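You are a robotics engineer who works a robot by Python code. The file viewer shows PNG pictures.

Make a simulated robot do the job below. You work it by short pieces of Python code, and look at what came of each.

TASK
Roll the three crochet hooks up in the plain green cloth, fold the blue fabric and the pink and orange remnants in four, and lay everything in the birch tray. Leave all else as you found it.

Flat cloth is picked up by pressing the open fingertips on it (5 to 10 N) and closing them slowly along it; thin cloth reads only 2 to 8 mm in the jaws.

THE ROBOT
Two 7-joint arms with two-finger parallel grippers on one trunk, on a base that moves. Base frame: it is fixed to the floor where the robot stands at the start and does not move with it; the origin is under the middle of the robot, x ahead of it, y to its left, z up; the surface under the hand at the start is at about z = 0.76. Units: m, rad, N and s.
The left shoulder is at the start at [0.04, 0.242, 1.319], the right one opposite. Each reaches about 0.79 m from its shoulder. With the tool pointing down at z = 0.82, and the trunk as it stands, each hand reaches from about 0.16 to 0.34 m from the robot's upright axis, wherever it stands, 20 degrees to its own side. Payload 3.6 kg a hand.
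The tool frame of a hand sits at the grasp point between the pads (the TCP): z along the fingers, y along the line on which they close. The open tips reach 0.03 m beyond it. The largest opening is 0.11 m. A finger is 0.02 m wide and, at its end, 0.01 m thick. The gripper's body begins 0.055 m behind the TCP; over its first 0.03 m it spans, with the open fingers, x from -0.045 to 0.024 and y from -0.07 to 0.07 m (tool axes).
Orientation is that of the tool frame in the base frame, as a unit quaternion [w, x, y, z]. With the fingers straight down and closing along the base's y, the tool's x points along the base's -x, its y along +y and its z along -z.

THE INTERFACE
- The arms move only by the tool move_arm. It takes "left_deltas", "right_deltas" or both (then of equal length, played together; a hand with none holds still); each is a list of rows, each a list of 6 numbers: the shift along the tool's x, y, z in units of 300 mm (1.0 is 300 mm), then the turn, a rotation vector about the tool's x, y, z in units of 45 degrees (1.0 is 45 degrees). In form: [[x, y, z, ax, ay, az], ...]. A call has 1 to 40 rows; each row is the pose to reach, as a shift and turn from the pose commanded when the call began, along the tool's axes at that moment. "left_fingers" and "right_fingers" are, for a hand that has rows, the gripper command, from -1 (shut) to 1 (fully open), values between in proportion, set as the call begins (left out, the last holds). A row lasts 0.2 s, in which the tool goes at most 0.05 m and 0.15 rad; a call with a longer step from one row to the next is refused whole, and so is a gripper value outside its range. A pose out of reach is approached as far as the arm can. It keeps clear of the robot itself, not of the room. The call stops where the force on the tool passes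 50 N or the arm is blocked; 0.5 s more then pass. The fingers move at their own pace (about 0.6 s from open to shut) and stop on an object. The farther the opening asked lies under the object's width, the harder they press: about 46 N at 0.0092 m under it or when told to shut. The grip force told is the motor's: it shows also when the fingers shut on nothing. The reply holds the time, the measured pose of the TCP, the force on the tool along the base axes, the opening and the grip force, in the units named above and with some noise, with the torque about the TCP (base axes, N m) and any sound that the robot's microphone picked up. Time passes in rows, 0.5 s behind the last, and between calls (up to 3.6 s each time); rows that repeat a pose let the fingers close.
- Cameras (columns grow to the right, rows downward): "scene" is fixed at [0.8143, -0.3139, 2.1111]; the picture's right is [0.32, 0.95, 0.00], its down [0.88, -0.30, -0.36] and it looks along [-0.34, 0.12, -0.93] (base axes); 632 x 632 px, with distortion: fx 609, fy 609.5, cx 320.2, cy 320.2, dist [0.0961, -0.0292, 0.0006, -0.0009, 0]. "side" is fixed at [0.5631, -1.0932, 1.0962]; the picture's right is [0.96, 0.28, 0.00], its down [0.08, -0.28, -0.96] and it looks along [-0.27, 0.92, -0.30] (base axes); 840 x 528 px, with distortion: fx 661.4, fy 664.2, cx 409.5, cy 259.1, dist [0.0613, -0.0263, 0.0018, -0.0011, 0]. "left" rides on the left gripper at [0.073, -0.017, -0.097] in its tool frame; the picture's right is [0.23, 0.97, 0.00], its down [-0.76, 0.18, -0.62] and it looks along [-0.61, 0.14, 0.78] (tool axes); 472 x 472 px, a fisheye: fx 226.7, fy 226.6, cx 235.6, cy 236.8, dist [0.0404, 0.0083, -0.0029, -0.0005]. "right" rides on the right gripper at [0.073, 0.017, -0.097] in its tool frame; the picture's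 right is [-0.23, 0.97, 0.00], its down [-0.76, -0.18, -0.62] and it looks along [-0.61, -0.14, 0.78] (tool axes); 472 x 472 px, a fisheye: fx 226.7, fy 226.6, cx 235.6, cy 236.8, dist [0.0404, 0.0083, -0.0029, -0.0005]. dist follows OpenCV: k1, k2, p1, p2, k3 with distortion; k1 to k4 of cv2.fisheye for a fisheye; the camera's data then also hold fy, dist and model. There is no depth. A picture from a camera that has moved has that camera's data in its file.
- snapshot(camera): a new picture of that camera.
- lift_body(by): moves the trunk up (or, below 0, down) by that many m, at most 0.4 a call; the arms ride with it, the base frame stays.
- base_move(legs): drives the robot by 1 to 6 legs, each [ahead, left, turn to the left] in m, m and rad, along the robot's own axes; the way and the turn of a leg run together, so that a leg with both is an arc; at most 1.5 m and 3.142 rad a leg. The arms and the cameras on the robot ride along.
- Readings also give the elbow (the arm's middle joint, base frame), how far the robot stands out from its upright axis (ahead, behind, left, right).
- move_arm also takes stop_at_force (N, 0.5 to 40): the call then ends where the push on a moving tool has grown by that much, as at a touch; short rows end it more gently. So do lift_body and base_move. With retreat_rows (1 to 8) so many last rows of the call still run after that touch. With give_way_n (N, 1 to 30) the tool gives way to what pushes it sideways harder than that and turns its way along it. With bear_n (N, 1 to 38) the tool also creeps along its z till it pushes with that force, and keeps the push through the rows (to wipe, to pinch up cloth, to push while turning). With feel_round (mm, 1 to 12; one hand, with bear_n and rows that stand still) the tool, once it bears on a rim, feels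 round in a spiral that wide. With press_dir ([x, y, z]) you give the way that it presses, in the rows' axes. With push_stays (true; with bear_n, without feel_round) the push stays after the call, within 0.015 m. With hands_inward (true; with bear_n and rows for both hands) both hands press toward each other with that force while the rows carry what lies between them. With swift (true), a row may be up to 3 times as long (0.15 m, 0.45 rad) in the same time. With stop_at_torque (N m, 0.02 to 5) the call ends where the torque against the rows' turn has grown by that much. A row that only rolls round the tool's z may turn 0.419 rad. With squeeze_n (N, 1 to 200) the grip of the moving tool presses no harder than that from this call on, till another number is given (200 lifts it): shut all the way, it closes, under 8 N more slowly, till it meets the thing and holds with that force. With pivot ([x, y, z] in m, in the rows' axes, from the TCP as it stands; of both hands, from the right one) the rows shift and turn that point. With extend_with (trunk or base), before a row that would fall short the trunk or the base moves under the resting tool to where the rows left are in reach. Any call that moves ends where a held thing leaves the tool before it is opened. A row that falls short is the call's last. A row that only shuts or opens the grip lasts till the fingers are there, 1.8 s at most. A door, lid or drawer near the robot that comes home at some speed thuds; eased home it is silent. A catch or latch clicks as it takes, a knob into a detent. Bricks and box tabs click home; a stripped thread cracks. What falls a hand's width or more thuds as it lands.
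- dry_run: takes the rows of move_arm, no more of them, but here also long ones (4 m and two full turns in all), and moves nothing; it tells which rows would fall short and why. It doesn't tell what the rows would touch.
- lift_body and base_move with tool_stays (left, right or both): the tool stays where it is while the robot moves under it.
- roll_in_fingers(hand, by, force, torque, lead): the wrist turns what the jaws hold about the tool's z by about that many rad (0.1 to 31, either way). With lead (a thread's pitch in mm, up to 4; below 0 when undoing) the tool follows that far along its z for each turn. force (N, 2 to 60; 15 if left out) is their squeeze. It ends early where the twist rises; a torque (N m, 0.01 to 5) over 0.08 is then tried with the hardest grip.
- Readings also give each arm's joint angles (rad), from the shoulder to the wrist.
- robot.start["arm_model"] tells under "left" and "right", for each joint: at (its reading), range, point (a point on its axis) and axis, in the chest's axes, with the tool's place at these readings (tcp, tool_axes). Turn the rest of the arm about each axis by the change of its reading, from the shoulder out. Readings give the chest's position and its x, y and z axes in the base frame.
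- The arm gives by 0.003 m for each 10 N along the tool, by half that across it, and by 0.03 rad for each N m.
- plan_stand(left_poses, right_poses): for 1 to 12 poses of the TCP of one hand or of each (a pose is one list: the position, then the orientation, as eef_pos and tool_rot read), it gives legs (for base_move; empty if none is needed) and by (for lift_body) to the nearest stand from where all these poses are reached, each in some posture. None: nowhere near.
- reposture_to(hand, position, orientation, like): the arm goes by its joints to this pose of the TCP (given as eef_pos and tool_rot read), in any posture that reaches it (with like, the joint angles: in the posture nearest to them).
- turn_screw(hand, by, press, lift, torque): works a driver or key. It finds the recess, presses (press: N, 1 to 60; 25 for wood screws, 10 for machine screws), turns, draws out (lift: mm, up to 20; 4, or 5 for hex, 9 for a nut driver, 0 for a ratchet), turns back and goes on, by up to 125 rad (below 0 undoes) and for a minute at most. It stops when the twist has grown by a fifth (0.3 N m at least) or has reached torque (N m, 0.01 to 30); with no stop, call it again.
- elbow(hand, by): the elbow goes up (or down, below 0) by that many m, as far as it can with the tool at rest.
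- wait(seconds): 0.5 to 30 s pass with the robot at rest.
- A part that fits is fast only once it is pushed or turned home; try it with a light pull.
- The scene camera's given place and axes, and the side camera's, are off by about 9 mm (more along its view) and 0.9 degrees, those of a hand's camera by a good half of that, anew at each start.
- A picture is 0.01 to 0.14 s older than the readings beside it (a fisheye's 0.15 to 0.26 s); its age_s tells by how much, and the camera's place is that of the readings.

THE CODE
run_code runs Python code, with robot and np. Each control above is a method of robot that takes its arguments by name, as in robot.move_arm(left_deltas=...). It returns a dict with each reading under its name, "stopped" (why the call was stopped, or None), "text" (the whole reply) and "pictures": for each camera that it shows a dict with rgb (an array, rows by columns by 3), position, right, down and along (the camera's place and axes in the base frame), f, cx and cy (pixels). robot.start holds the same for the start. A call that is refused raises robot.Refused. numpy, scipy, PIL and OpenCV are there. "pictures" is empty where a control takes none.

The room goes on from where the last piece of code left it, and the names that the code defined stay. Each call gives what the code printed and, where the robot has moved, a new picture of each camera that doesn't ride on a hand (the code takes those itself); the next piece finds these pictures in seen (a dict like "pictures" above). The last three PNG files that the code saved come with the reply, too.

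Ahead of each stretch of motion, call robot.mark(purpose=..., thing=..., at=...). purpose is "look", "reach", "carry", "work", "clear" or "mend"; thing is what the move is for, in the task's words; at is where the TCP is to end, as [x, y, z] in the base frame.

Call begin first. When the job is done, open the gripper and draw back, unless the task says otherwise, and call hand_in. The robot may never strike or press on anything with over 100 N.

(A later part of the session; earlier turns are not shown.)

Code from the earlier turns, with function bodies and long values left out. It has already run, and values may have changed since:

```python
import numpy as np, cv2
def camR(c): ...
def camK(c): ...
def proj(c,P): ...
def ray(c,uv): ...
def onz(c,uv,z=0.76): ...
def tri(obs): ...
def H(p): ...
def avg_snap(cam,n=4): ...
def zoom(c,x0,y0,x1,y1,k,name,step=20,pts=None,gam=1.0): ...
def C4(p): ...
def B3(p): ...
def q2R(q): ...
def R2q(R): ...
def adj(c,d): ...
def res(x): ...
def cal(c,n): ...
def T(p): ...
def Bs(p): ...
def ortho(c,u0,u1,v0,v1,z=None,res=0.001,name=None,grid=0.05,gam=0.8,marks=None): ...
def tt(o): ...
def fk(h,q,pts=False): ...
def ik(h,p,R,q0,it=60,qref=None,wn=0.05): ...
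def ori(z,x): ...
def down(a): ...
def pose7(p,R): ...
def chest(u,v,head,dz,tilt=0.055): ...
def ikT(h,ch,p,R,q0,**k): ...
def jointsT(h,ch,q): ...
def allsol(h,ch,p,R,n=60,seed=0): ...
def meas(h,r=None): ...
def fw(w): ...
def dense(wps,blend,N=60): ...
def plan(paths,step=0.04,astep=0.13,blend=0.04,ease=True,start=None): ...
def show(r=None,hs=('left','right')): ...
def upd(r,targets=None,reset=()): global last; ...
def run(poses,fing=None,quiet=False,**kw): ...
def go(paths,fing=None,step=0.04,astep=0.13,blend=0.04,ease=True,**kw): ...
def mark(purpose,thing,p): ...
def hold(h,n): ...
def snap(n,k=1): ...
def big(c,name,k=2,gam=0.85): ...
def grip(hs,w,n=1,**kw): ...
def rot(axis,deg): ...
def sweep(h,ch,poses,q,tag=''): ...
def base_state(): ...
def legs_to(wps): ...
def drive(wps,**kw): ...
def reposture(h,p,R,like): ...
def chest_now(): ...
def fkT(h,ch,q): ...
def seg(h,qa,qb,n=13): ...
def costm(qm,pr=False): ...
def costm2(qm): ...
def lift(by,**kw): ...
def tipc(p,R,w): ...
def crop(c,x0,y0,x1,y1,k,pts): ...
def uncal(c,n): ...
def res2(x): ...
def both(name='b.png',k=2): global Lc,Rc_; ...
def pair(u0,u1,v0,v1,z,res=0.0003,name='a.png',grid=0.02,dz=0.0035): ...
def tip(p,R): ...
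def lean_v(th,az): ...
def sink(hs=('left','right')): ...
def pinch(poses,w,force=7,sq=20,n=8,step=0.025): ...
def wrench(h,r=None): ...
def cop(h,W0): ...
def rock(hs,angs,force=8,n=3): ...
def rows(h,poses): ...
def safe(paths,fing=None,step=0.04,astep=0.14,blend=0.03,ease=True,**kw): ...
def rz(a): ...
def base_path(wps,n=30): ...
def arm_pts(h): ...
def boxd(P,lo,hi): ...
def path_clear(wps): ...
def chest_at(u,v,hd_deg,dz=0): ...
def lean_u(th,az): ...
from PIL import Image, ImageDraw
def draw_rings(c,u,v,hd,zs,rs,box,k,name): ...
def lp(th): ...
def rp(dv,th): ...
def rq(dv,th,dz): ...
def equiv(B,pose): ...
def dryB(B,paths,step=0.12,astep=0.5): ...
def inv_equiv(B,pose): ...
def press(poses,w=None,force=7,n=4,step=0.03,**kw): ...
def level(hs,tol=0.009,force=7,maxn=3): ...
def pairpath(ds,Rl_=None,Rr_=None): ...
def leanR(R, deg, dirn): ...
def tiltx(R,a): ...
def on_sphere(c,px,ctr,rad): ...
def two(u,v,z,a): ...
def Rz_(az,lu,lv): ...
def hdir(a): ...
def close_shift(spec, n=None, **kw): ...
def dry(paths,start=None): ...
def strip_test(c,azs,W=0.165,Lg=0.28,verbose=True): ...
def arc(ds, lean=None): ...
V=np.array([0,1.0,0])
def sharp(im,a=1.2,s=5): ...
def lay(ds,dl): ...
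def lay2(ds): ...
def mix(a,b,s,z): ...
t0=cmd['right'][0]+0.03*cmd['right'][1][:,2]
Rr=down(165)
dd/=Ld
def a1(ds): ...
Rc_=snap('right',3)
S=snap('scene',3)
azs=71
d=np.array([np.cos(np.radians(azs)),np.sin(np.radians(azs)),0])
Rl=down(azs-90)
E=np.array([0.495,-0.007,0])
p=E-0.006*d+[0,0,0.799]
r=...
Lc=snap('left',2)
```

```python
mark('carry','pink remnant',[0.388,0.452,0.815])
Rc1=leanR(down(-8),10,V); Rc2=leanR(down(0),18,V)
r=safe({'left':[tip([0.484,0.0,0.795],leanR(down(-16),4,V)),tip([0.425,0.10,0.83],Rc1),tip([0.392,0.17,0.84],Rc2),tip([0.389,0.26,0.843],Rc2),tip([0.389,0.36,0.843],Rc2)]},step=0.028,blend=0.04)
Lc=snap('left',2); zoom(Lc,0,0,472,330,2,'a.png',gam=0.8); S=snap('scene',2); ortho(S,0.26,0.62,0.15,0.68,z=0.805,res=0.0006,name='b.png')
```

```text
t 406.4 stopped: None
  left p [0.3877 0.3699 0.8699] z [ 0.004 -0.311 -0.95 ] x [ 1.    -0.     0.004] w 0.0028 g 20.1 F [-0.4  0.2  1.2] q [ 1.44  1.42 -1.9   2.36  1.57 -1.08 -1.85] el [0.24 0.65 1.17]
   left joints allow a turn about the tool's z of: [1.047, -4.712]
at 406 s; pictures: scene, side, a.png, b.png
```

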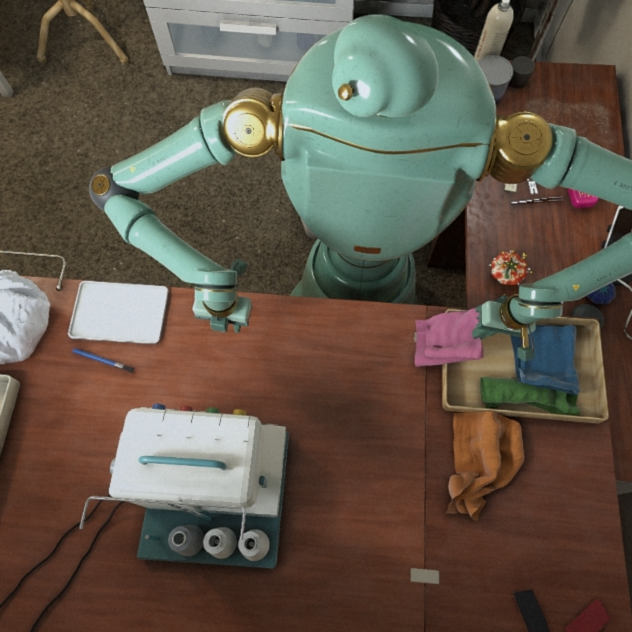

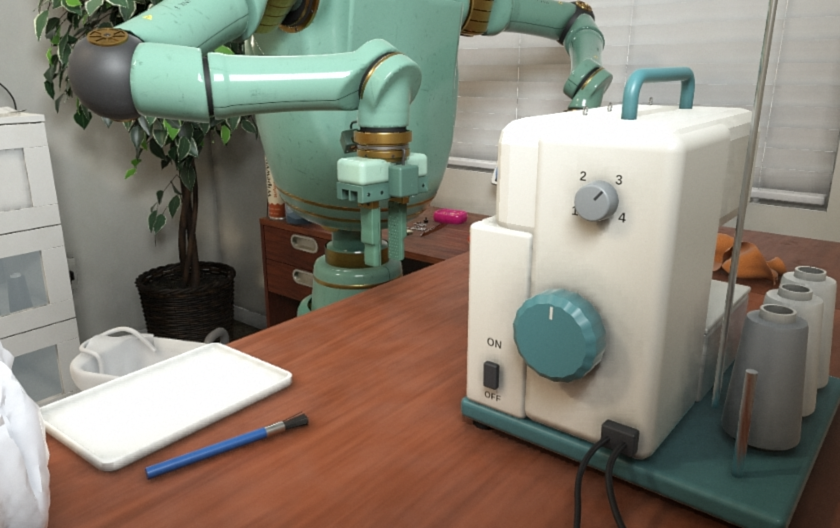

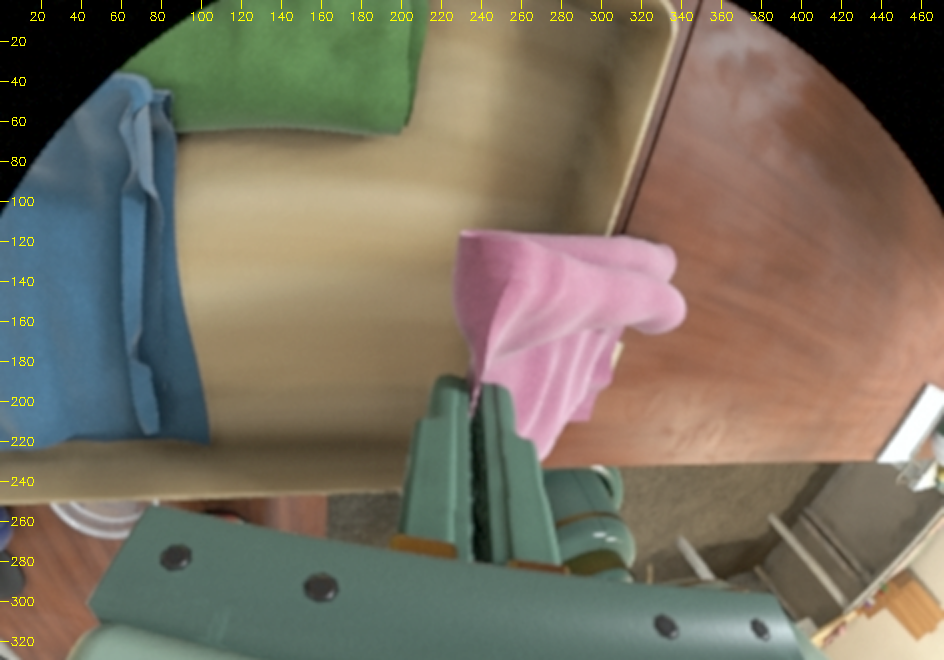

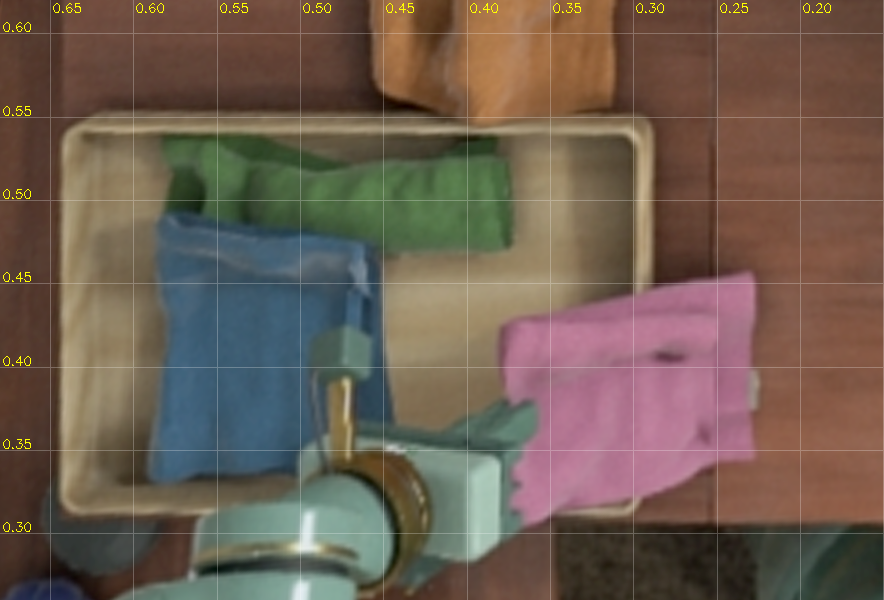

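```python
Re=leanR(down(0),4,V)
r=safe({'left':[tip([0.396,0.42,0.838],Rc2),tip([0.397,0.452,0.818],leanR(down(0),12,V)),tip([0.397,0.464,0.786],Re)]},step=0.018,blend=0.02)
Lc=snap('left',2); zoom(Lc,0,0,472,330,2,'a.png',gam=0.8); S=snap('scene',2); ortho(S,0.26,0.62,0.22,0.68,z=0.78,res=0.0005,name='b.png')
```

```text
t 408.4 stopped: None
  left p [0.396  0.4662 0.815 ] z [ 0.007 -0.074 -0.997] x [1.    0.002 0.007] w 0.0028 g 20.3 F [-0.1  0.1  0.3] q [ 1.34  1.46 -1.92  2.17  1.44 -1.14 -1.95] el [0.23 0.65 1.17]
   left joints allow a turn about the tool's z of: [1.047, -4.887]
at 408 s; pictures: scene, side, a.png, b.png
```

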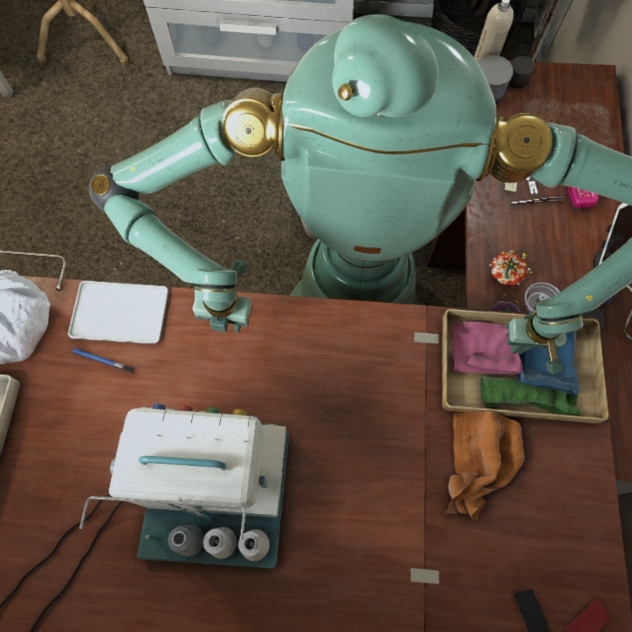

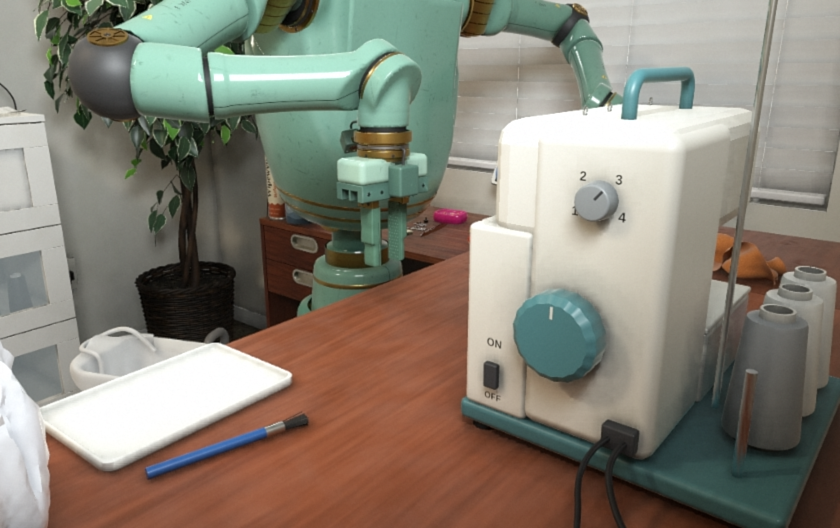

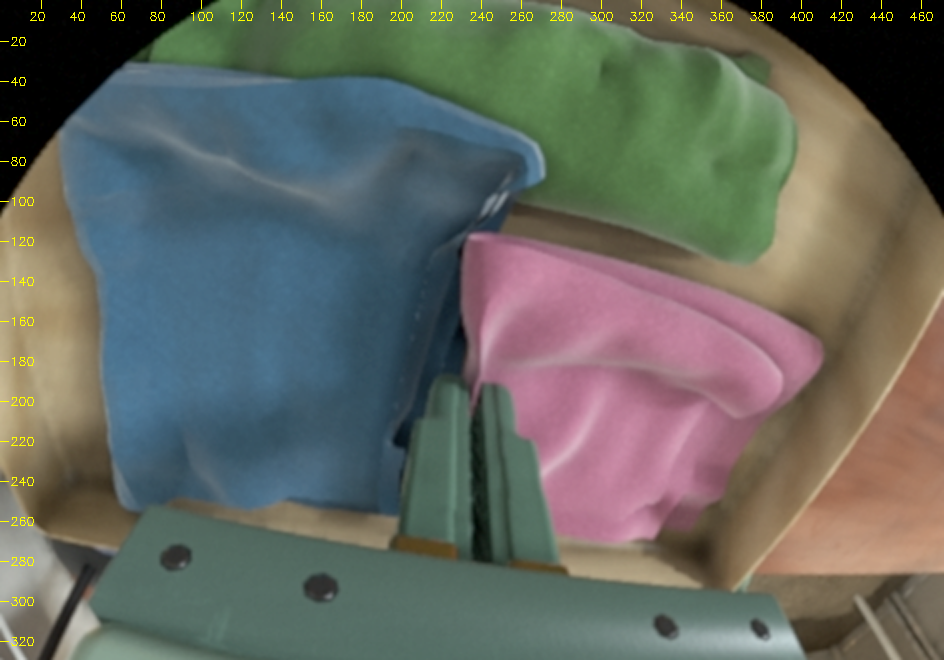

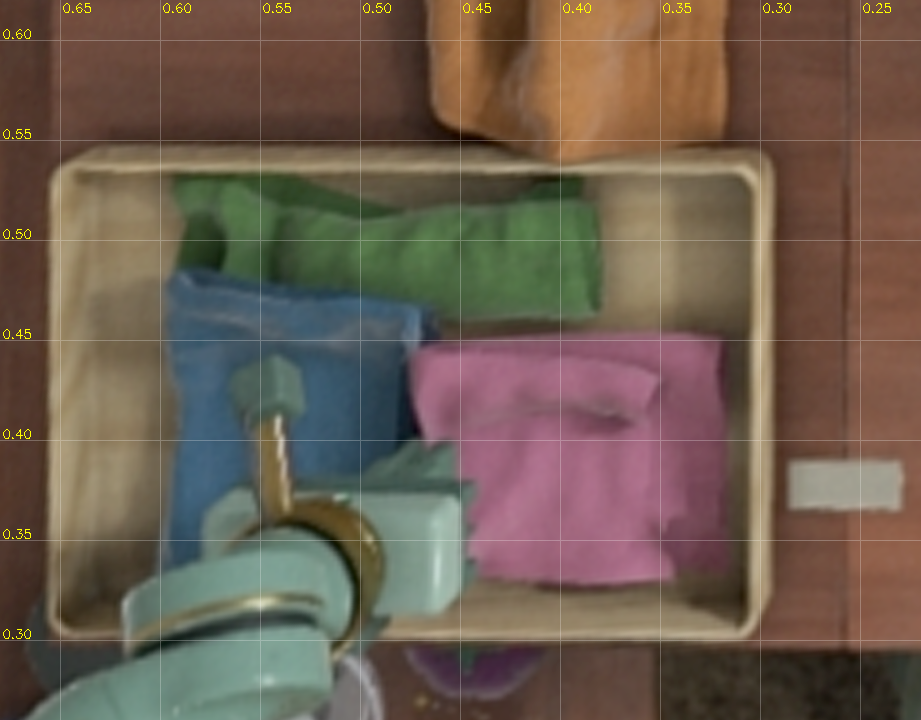

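```python
mark('work','pink remnant',[0.397,0.428,0.828])
Rv=down(0)
r=safe({'left':[tip([0.397,0.455,0.800],Rv),tip([0.397,0.428,0.800],Rv)]},step=0.012,blend=0.008)
Lc=snap('left',2); zoom(Lc,130,60,472,310,3,'a.png',gam=0.8); S=snap('scene',3); ortho(S,0.28,0.56,0.26,0.56,z=0.78,res=0.0003,name='b.png',grid=0.02)
```

```text
t 409.8 stopped: None
  left p [0.3966 0.4278 0.8291] z [ 0.002 -0.002 -1.   ] x [1.    0.004 0.002] w 0.0028 g 20.0 F [-0.1 -0.2  0.2] q [ 1.43  1.34 -1.97  2.27  1.42 -1.32 -1.66] el [0.26 0.64 1.16]
   left joints allow a turn about the tool's z of: [1.222, -4.538]
at 410 s; pictures: scene, side, a.png, b.png
```

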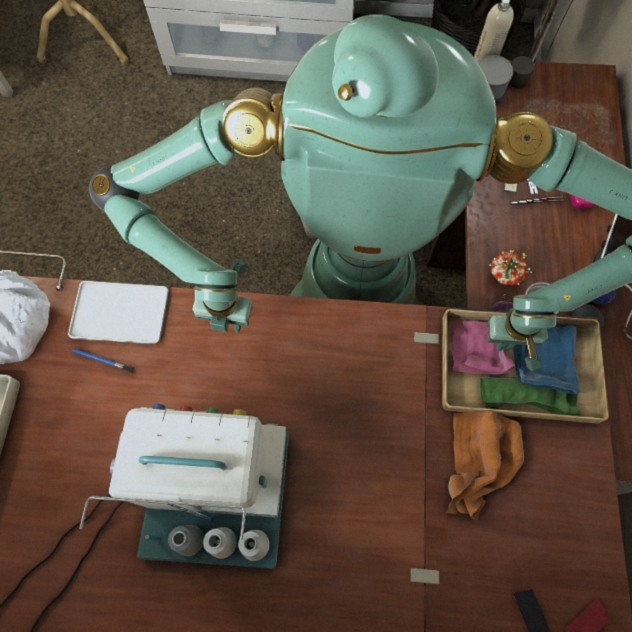

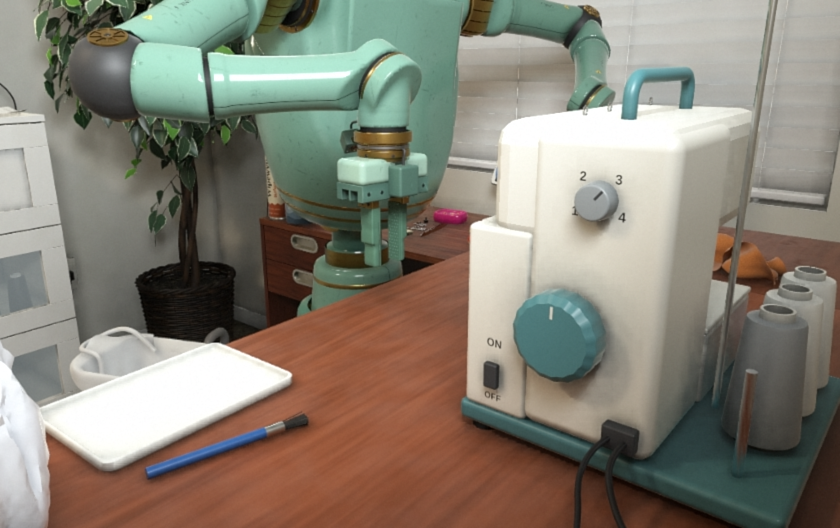

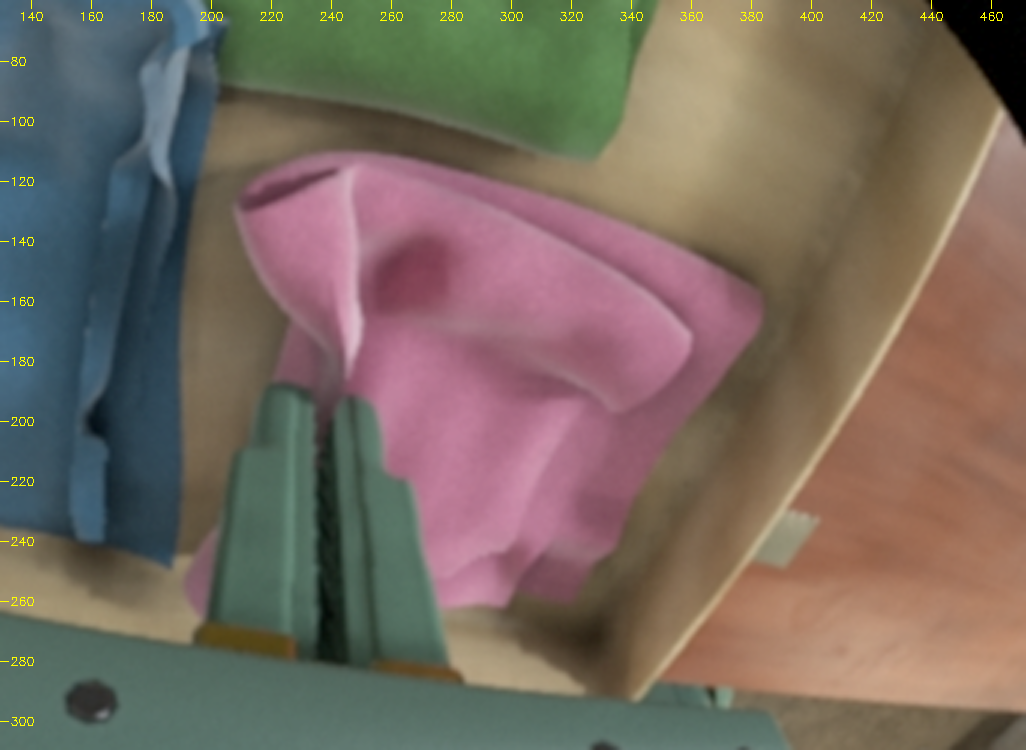

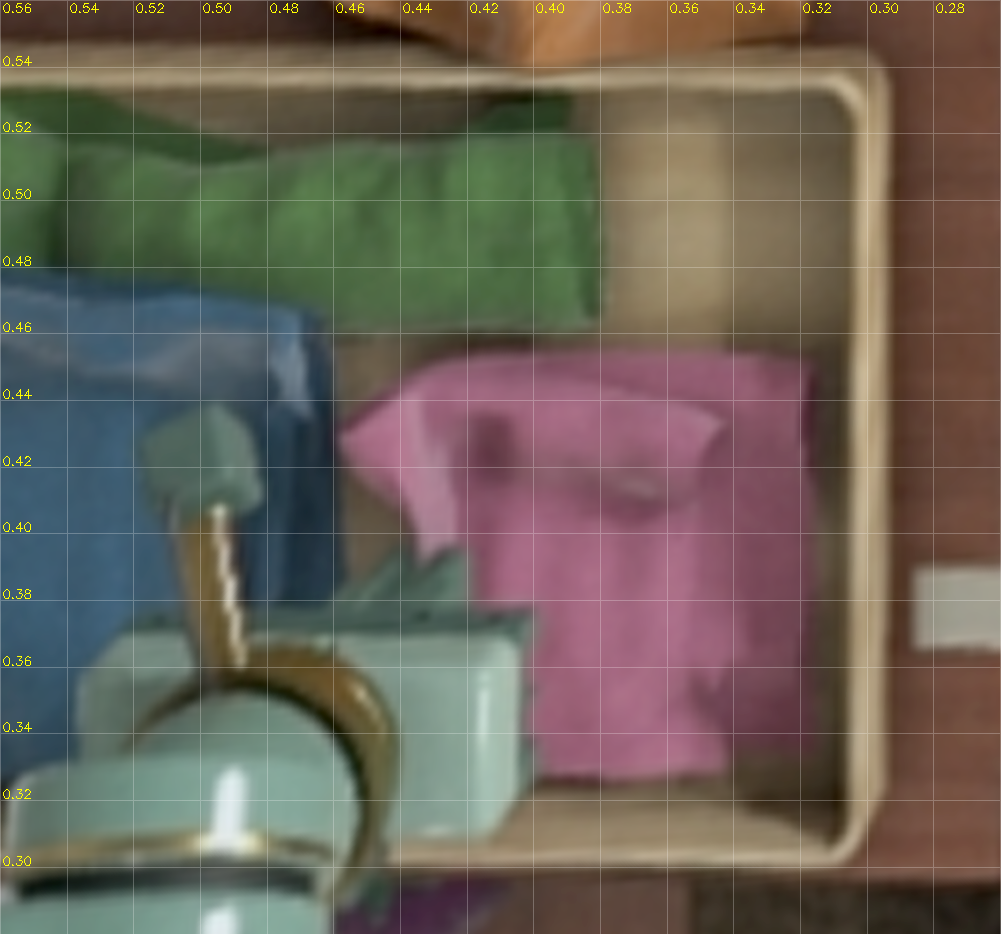

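```python
r=safe({'left':[tip([0.397,0.452,0.795],Rv),tip([0.397,0.460,0.783],Rv)]},step=0.012,blend=0.008)
mark('clear','pink remnant',[0.43,0.45,0.88])
r=safe({'left':[tip([0.397,0.461,0.783],Rv),tip([0.397,0.464,0.787],Rv),tip([0.397,0.466,0.81],Rv),tip([0.44,0.46,0.865],down(10))]},{'left':0.026},step=0.010,blend=0.008)
Lc=snap('left',3); zoom(Lc,60,0,472,310,3,'a.png',gam=0.8); S=snap('scene',3); ortho(S,0.28,0.80,0.24,0.66,z=0.78,res=0.0005,name='b.png',grid=0.05)
```

```text
t 411.1 stopped: None
  left p [0.3967 0.4603 0.8122] z [ 0.    -0.002 -1.   ] x [1.    0.004 0.   ] w 0.0028 g 19.9 F [ 0.  -0.6  0.2] q [ 1.39  1.4  -1.98  2.19  1.39 -1.22 -1.81] el [0.24 0.65 1.16]
   left joints allow a turn about the tool's z of: [1.222, -4.712]
t 413.8 stopped: None
  left p [0.4395 0.4601 0.8946] z [-0.001  0.002 -1.   ] x [ 0.985  0.175 -0.   ] w 0.0258 g 0.0 F [-0.6  0.2  0.2] q [ 1.56  1.43 -1.82  2.21  1.74 -1.51 -1.65] el [0.24 0.65 1.18]
   left joints allow a turn about the tool's z of: [1.222, -4.538]
at 414 s; pictures: scene, side, a.png, b.png
```

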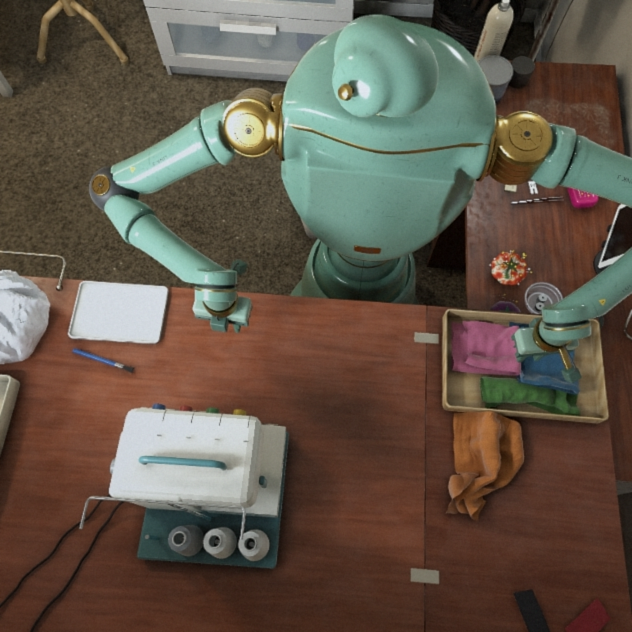

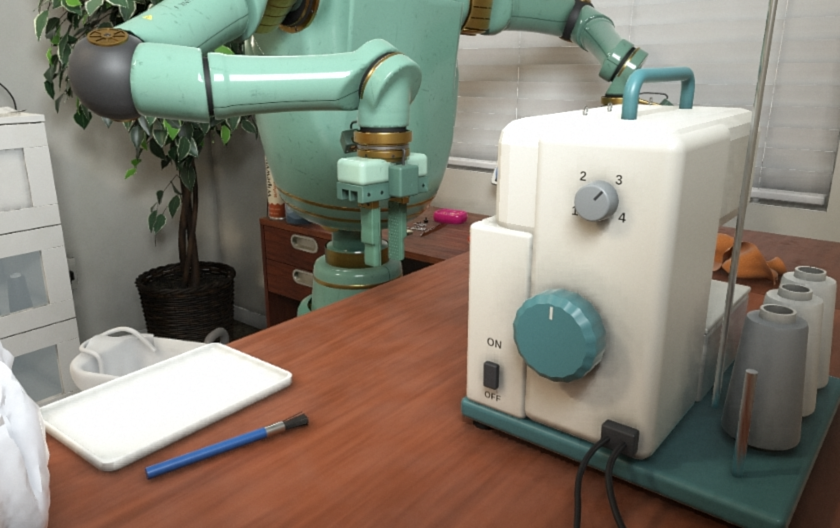

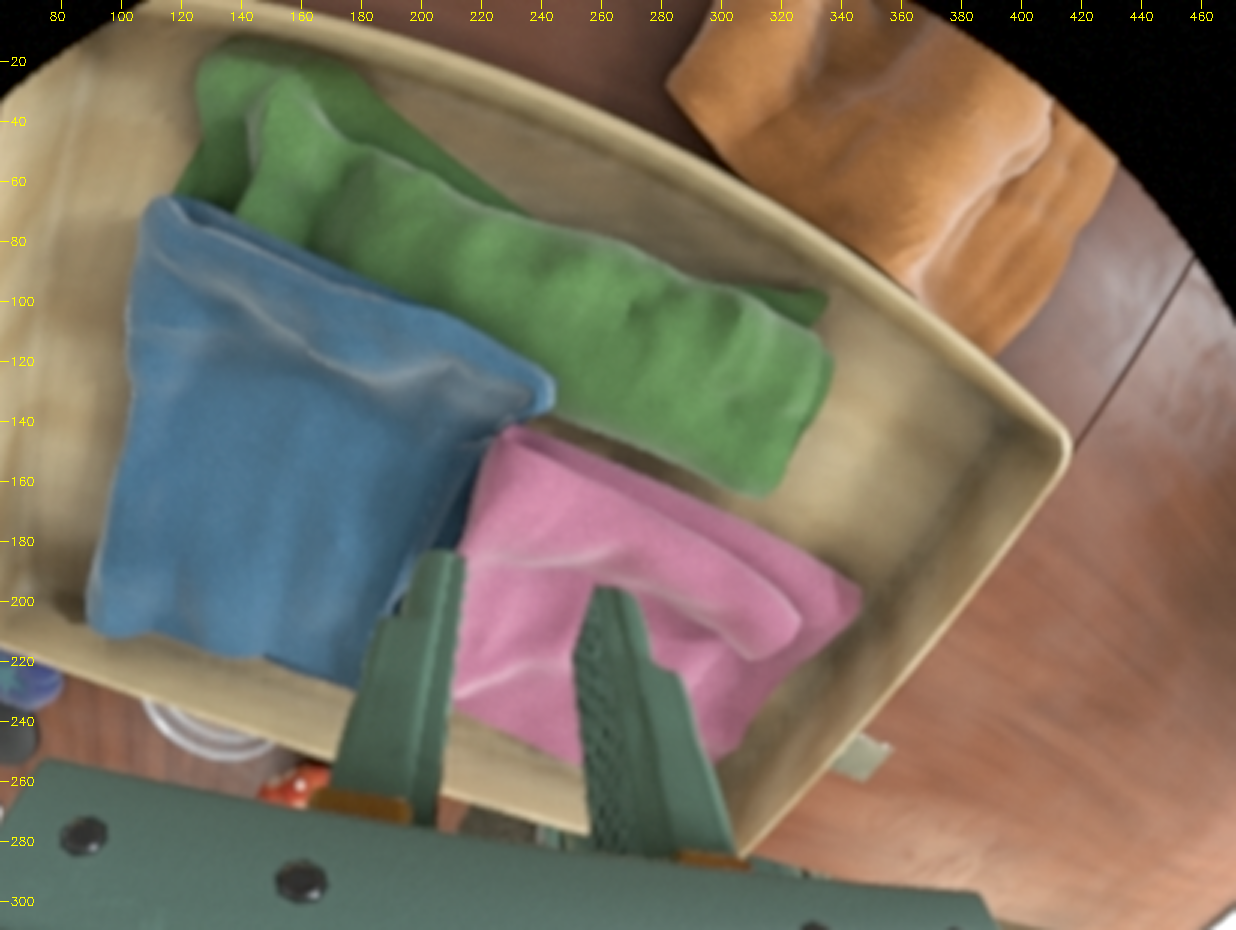

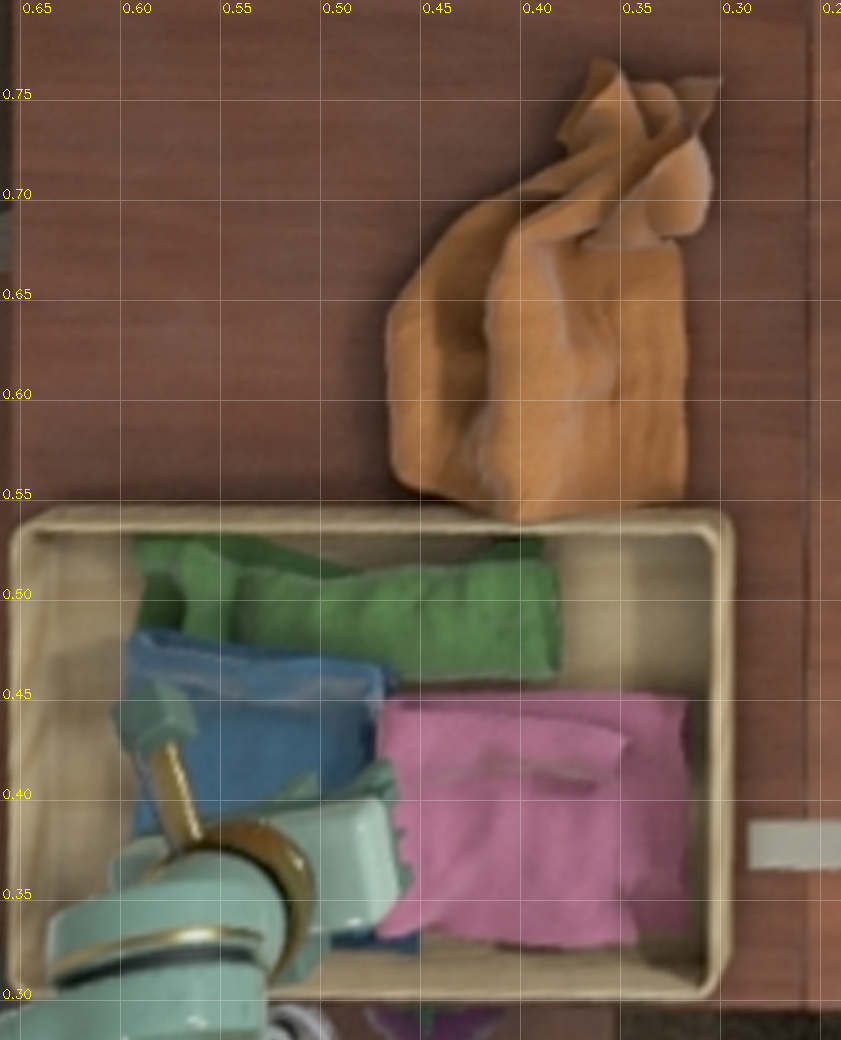

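```python
L1=Lc; S=snap('scene',10)
zoom(S,440,310,530,385,12,'a.png',gam=1.0,step=10); zoom(L1,210,130,360,270,7,'b.png',step=10)
```

```text
at 414 s; pictures: a.png, b.png
```

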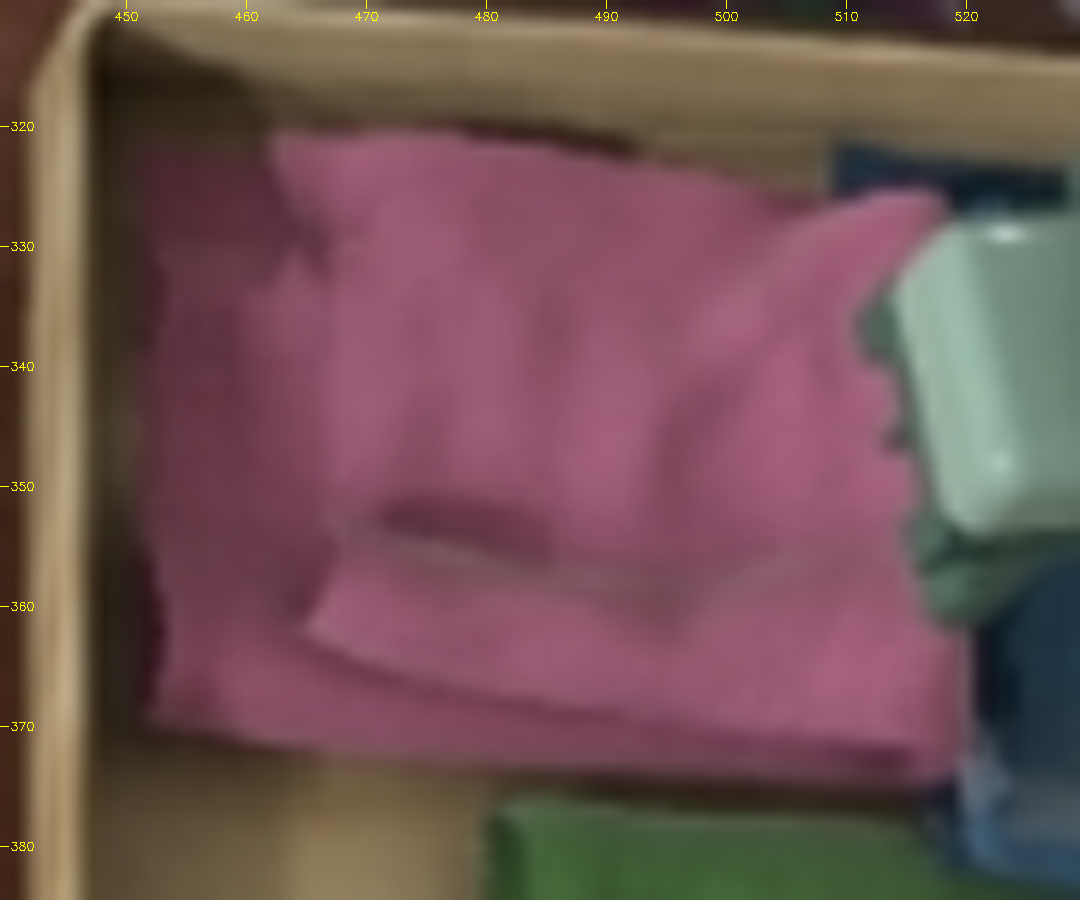

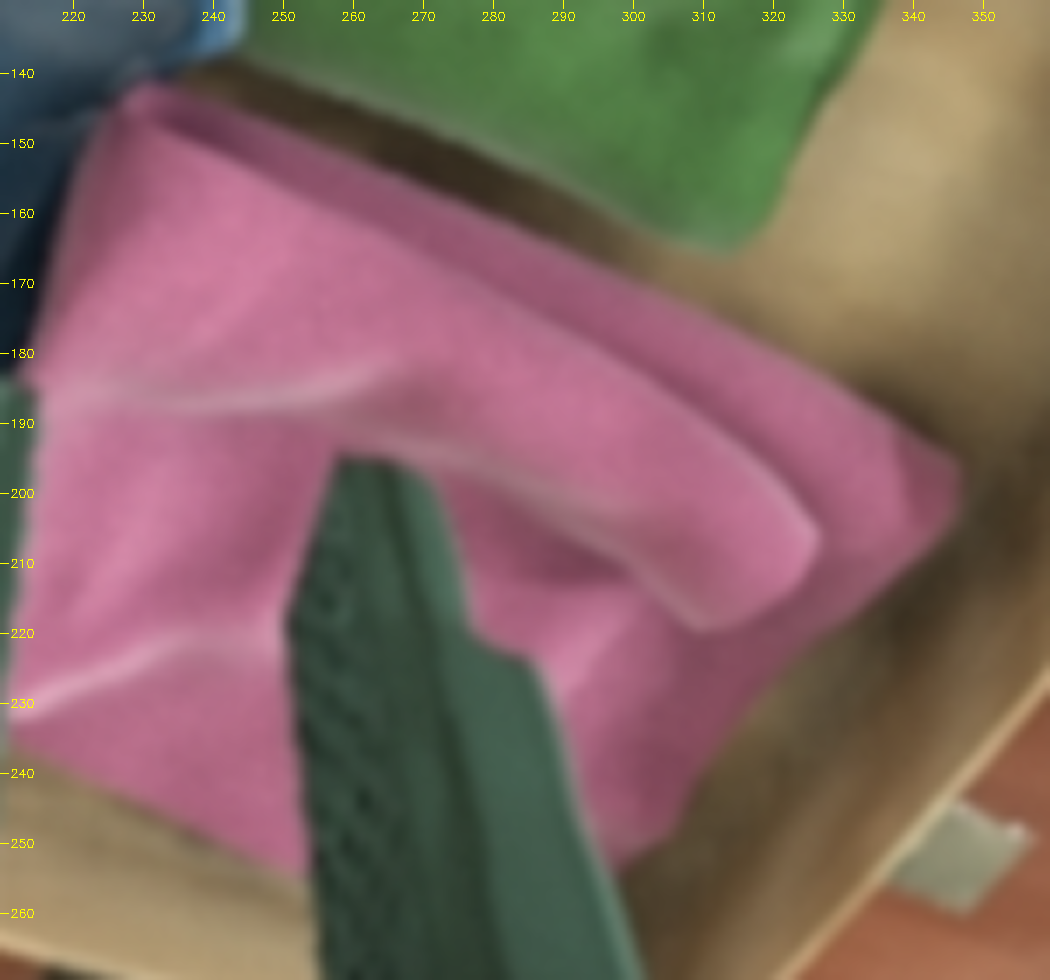

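```python
for nm,a,b in [('upper tube far side',(465,362),(326.5,206)),('upper tube near/top',(467.5,354),(311,219.5)),('lower tube',(452,369.5),(347,196)),('spine far corner',(519.5,374),(230,142)),('lower near corner',(451,322),(296,254))]:
    o=tri([(S,a),(L1,b)]); print(nm,T(o[0]).round(4),np.round(o[1],1).tolist())
```

```text
upper tube far side [0.4349 0.3451 0.786 ] [[-0.1, 1.0], [-0.9, 1.9]]
upper tube near/top [0.4132 0.3514 0.785 ] [[-0.0, 0.3], [-0.3, 0.6]]
lower tube [0.4517 0.3188 0.7719] [[0.1, 1.5], [-1.1, 2.7]]
spine far corner [0.4527 0.4691 0.7794] [[0.2, 1.5], [-0.8, 3.5]]
lower near corner [0.3327 0.3182 0.7565] [[-1.1, 2.8], [-3.0, 3.9]]
at 414 s; pictures: none, as the robot has not moved
```

```python
R9=down(88)
mark('mend','pink remnant',[0.432,0.364,0.812])
r=safe({'left':[(np.array([0.432,0.366,0.85]),R9)]},{'left':0.036},step=0.035,astep=0.14)
Lc=snap('left',4); zoom(Lc,120,110,360,290,5,'a.png',step=10)
a=ortho(Lc,0.38,0.50,0.29,0.42,z=0.79,res=0.0002,grid=0.02); b=ortho(L1,0.38,0.50,0.29,0.42,z=0.79,res=0.0002,grid=0.02)
Image.fromarray(np.hstack([a,b])).save('b.png')
```

```text
t 416.5 stopped: None
  left p [0.4318 0.3653 0.8497] z [-0.001 -0.002 -1.   ] x [ 0.036  0.999 -0.002] w 0.0357 g 0.0 F [-0.1  0.1  0.3] q [ 1.51  1.12 -1.94  2.24  1.55 -1.43  0.07] el [0.33 0.61 1.15]
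   left joints allow a turn about the tool's z of: [2.967, -2.793]
at 416 s; pictures: scene, side, a.png, b.png
```

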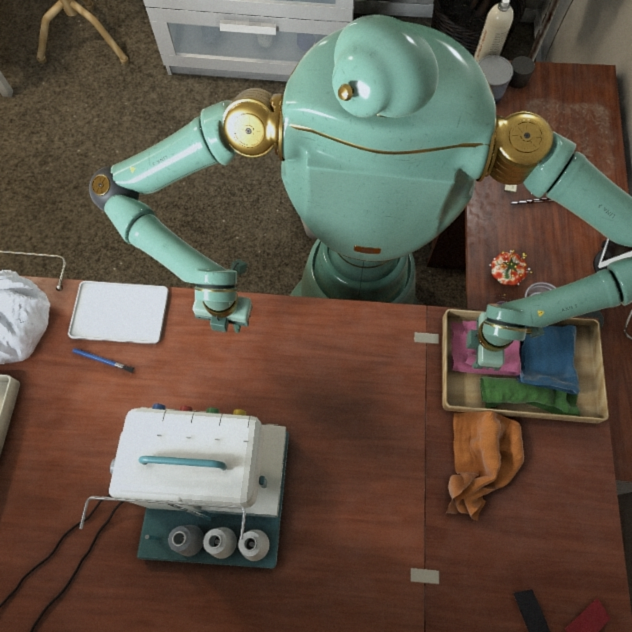

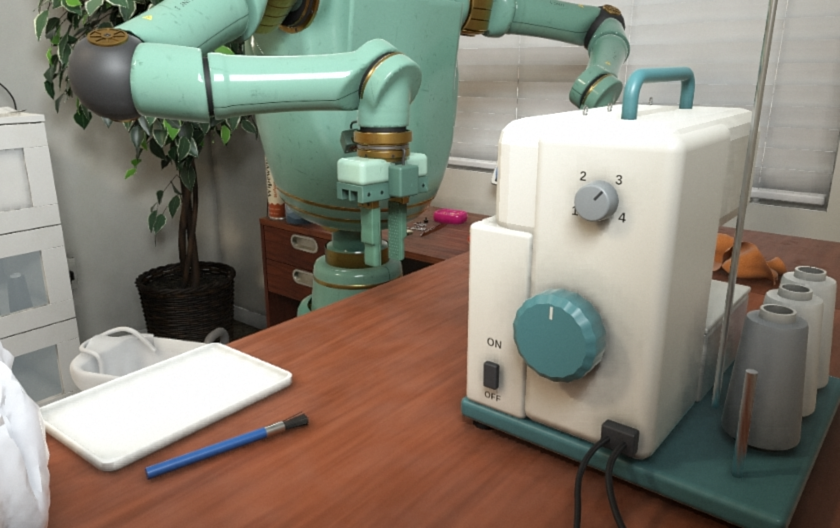

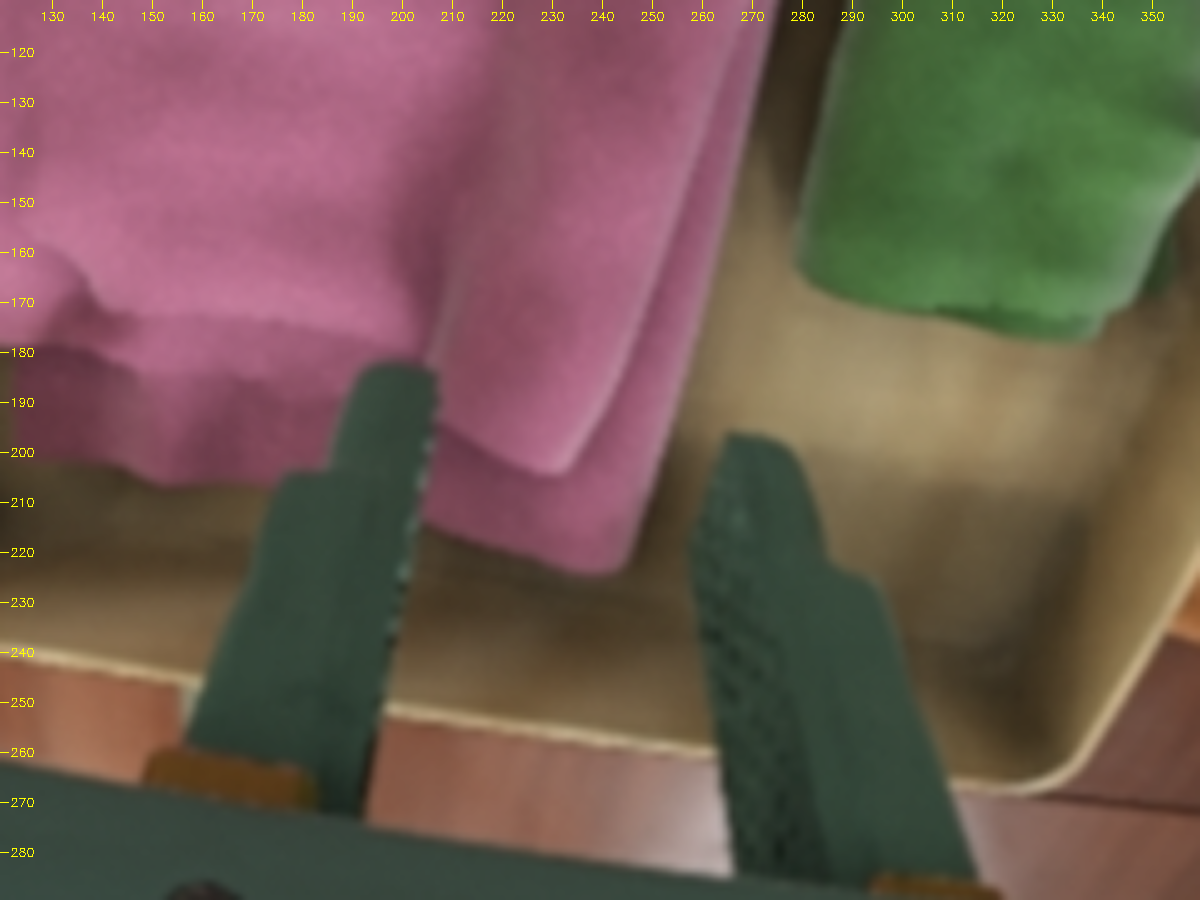

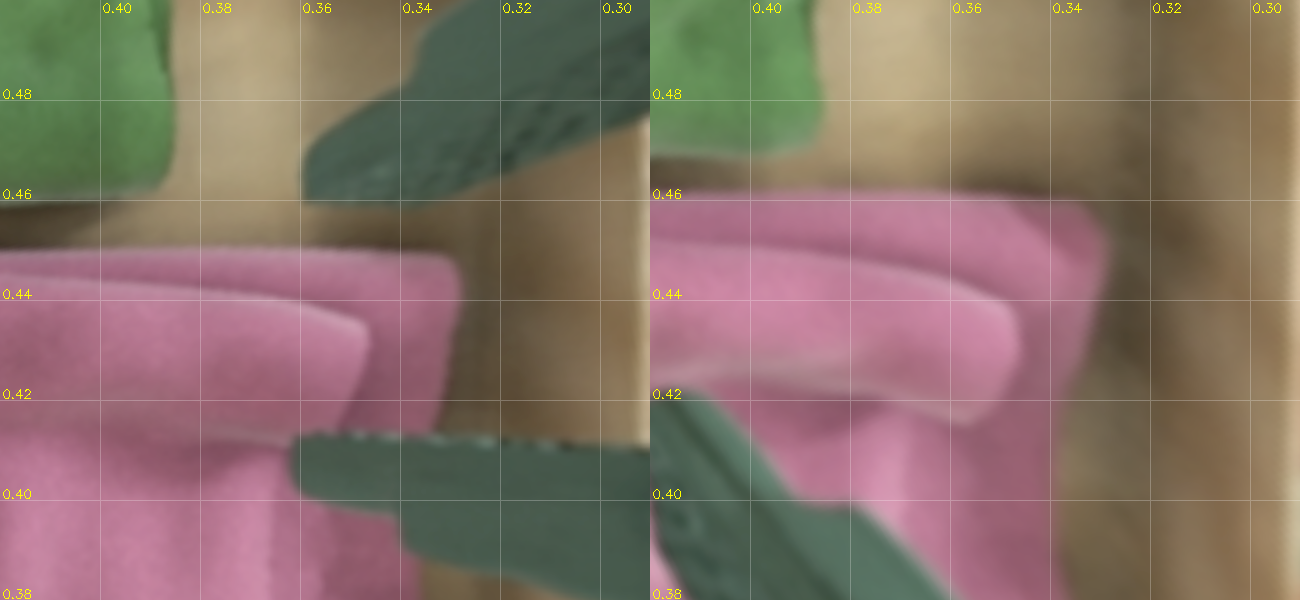

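```python
r=safe({'left':[tip([0.4265,0.366,0.80],R9),tip([0.4265,0.366,0.785],R9)]},{'left':0.038},step=0.015,blend=0.008)
grip('left',0,n=10,squeeze_n=15)
Lc=snap('left',2); zoom(Lc,100,60,360,290,4,'a.png',step=10)
```

```text
t 417.5 stopped: None
  left p [0.427  0.3657 0.8149] z [-0.002  0.001 -1.   ] x [0.036 0.999 0.001] w 0.0386 g 0.0 F [-0.1  0.1  0.3] q [ 1.42  1.09 -1.95  2.18  1.44 -1.36  0.06] el [0.33 0.6  1.14]
   left joints allow a turn about the tool's z of: [2.967, -2.967]
t 421.7 stopped: None
  left p [0.4263 0.3658 0.8148] z [ 0.  0. -1.] x [0.037 0.999 0.   ] w 0.0021 g 14.0 F [-0.1 -0.2  0.4] q [ 1.41  1.09 -1.95  2.18  1.44 -1.36  0.06] el [0.33 0.6  1.14]
   left joints allow a turn about the tool's z of: [2.967, -2.967]
at 422 s; pictures: scene, side, a.png
```

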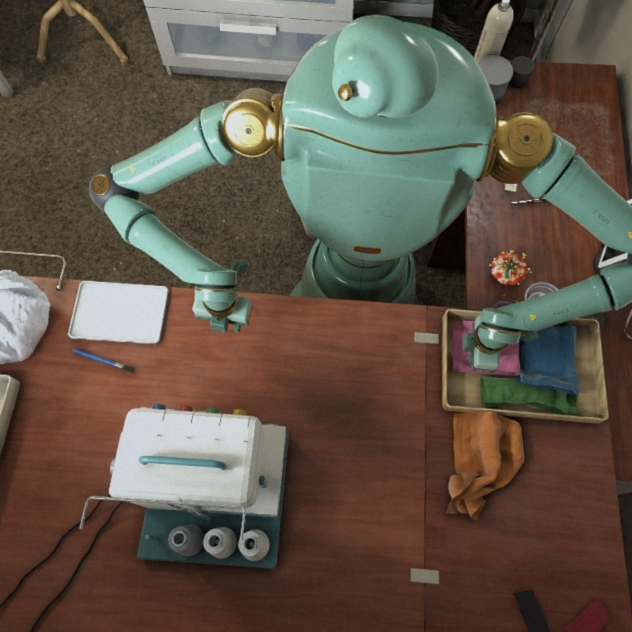

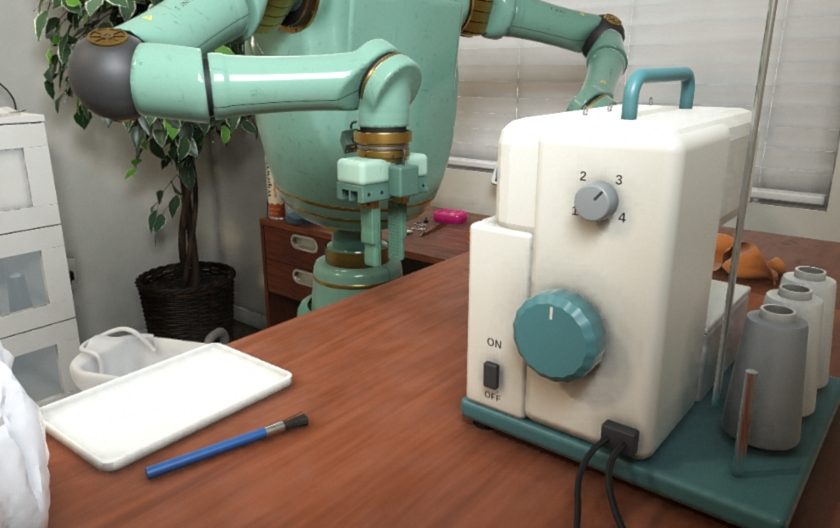

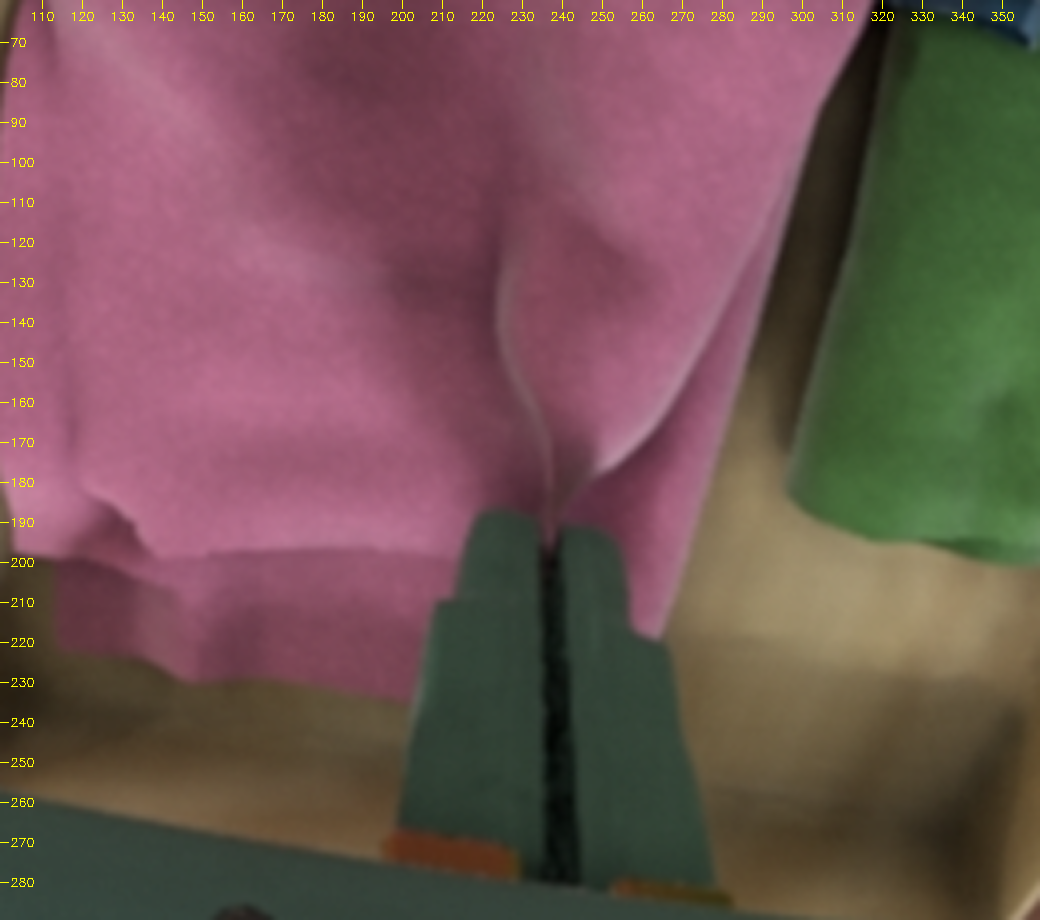

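```python
mark('mend','pink remnant',[0.433,0.338,0.82])
r=safe({'left':[tip([0.428,0.360,0.805],R9),tip([0.432,0.342,0.803],R9),tip([0.433,0.338,0.79],R9)]},step=0.012,blend=0.006)
Lc=snap('left',2); zoom(Lc,80,20,360,290,4,'a.png',step=10)
```

```text
t 423.2 stopped: None
  left p [0.4331 0.3383 0.8197] z [ 0.  0. -1.] x [0.037 0.999 0.   ] w 0.0021 g 14.5 F [0.1 0.  0.2] q [ 1.42  1.   -1.93  2.17  1.47 -1.4   0.14] el [0.35 0.59 1.13]
   left joints allow a turn about the tool's z of: [3.142, -2.793]
at 423 s; pictures: scene, side, a.png
```

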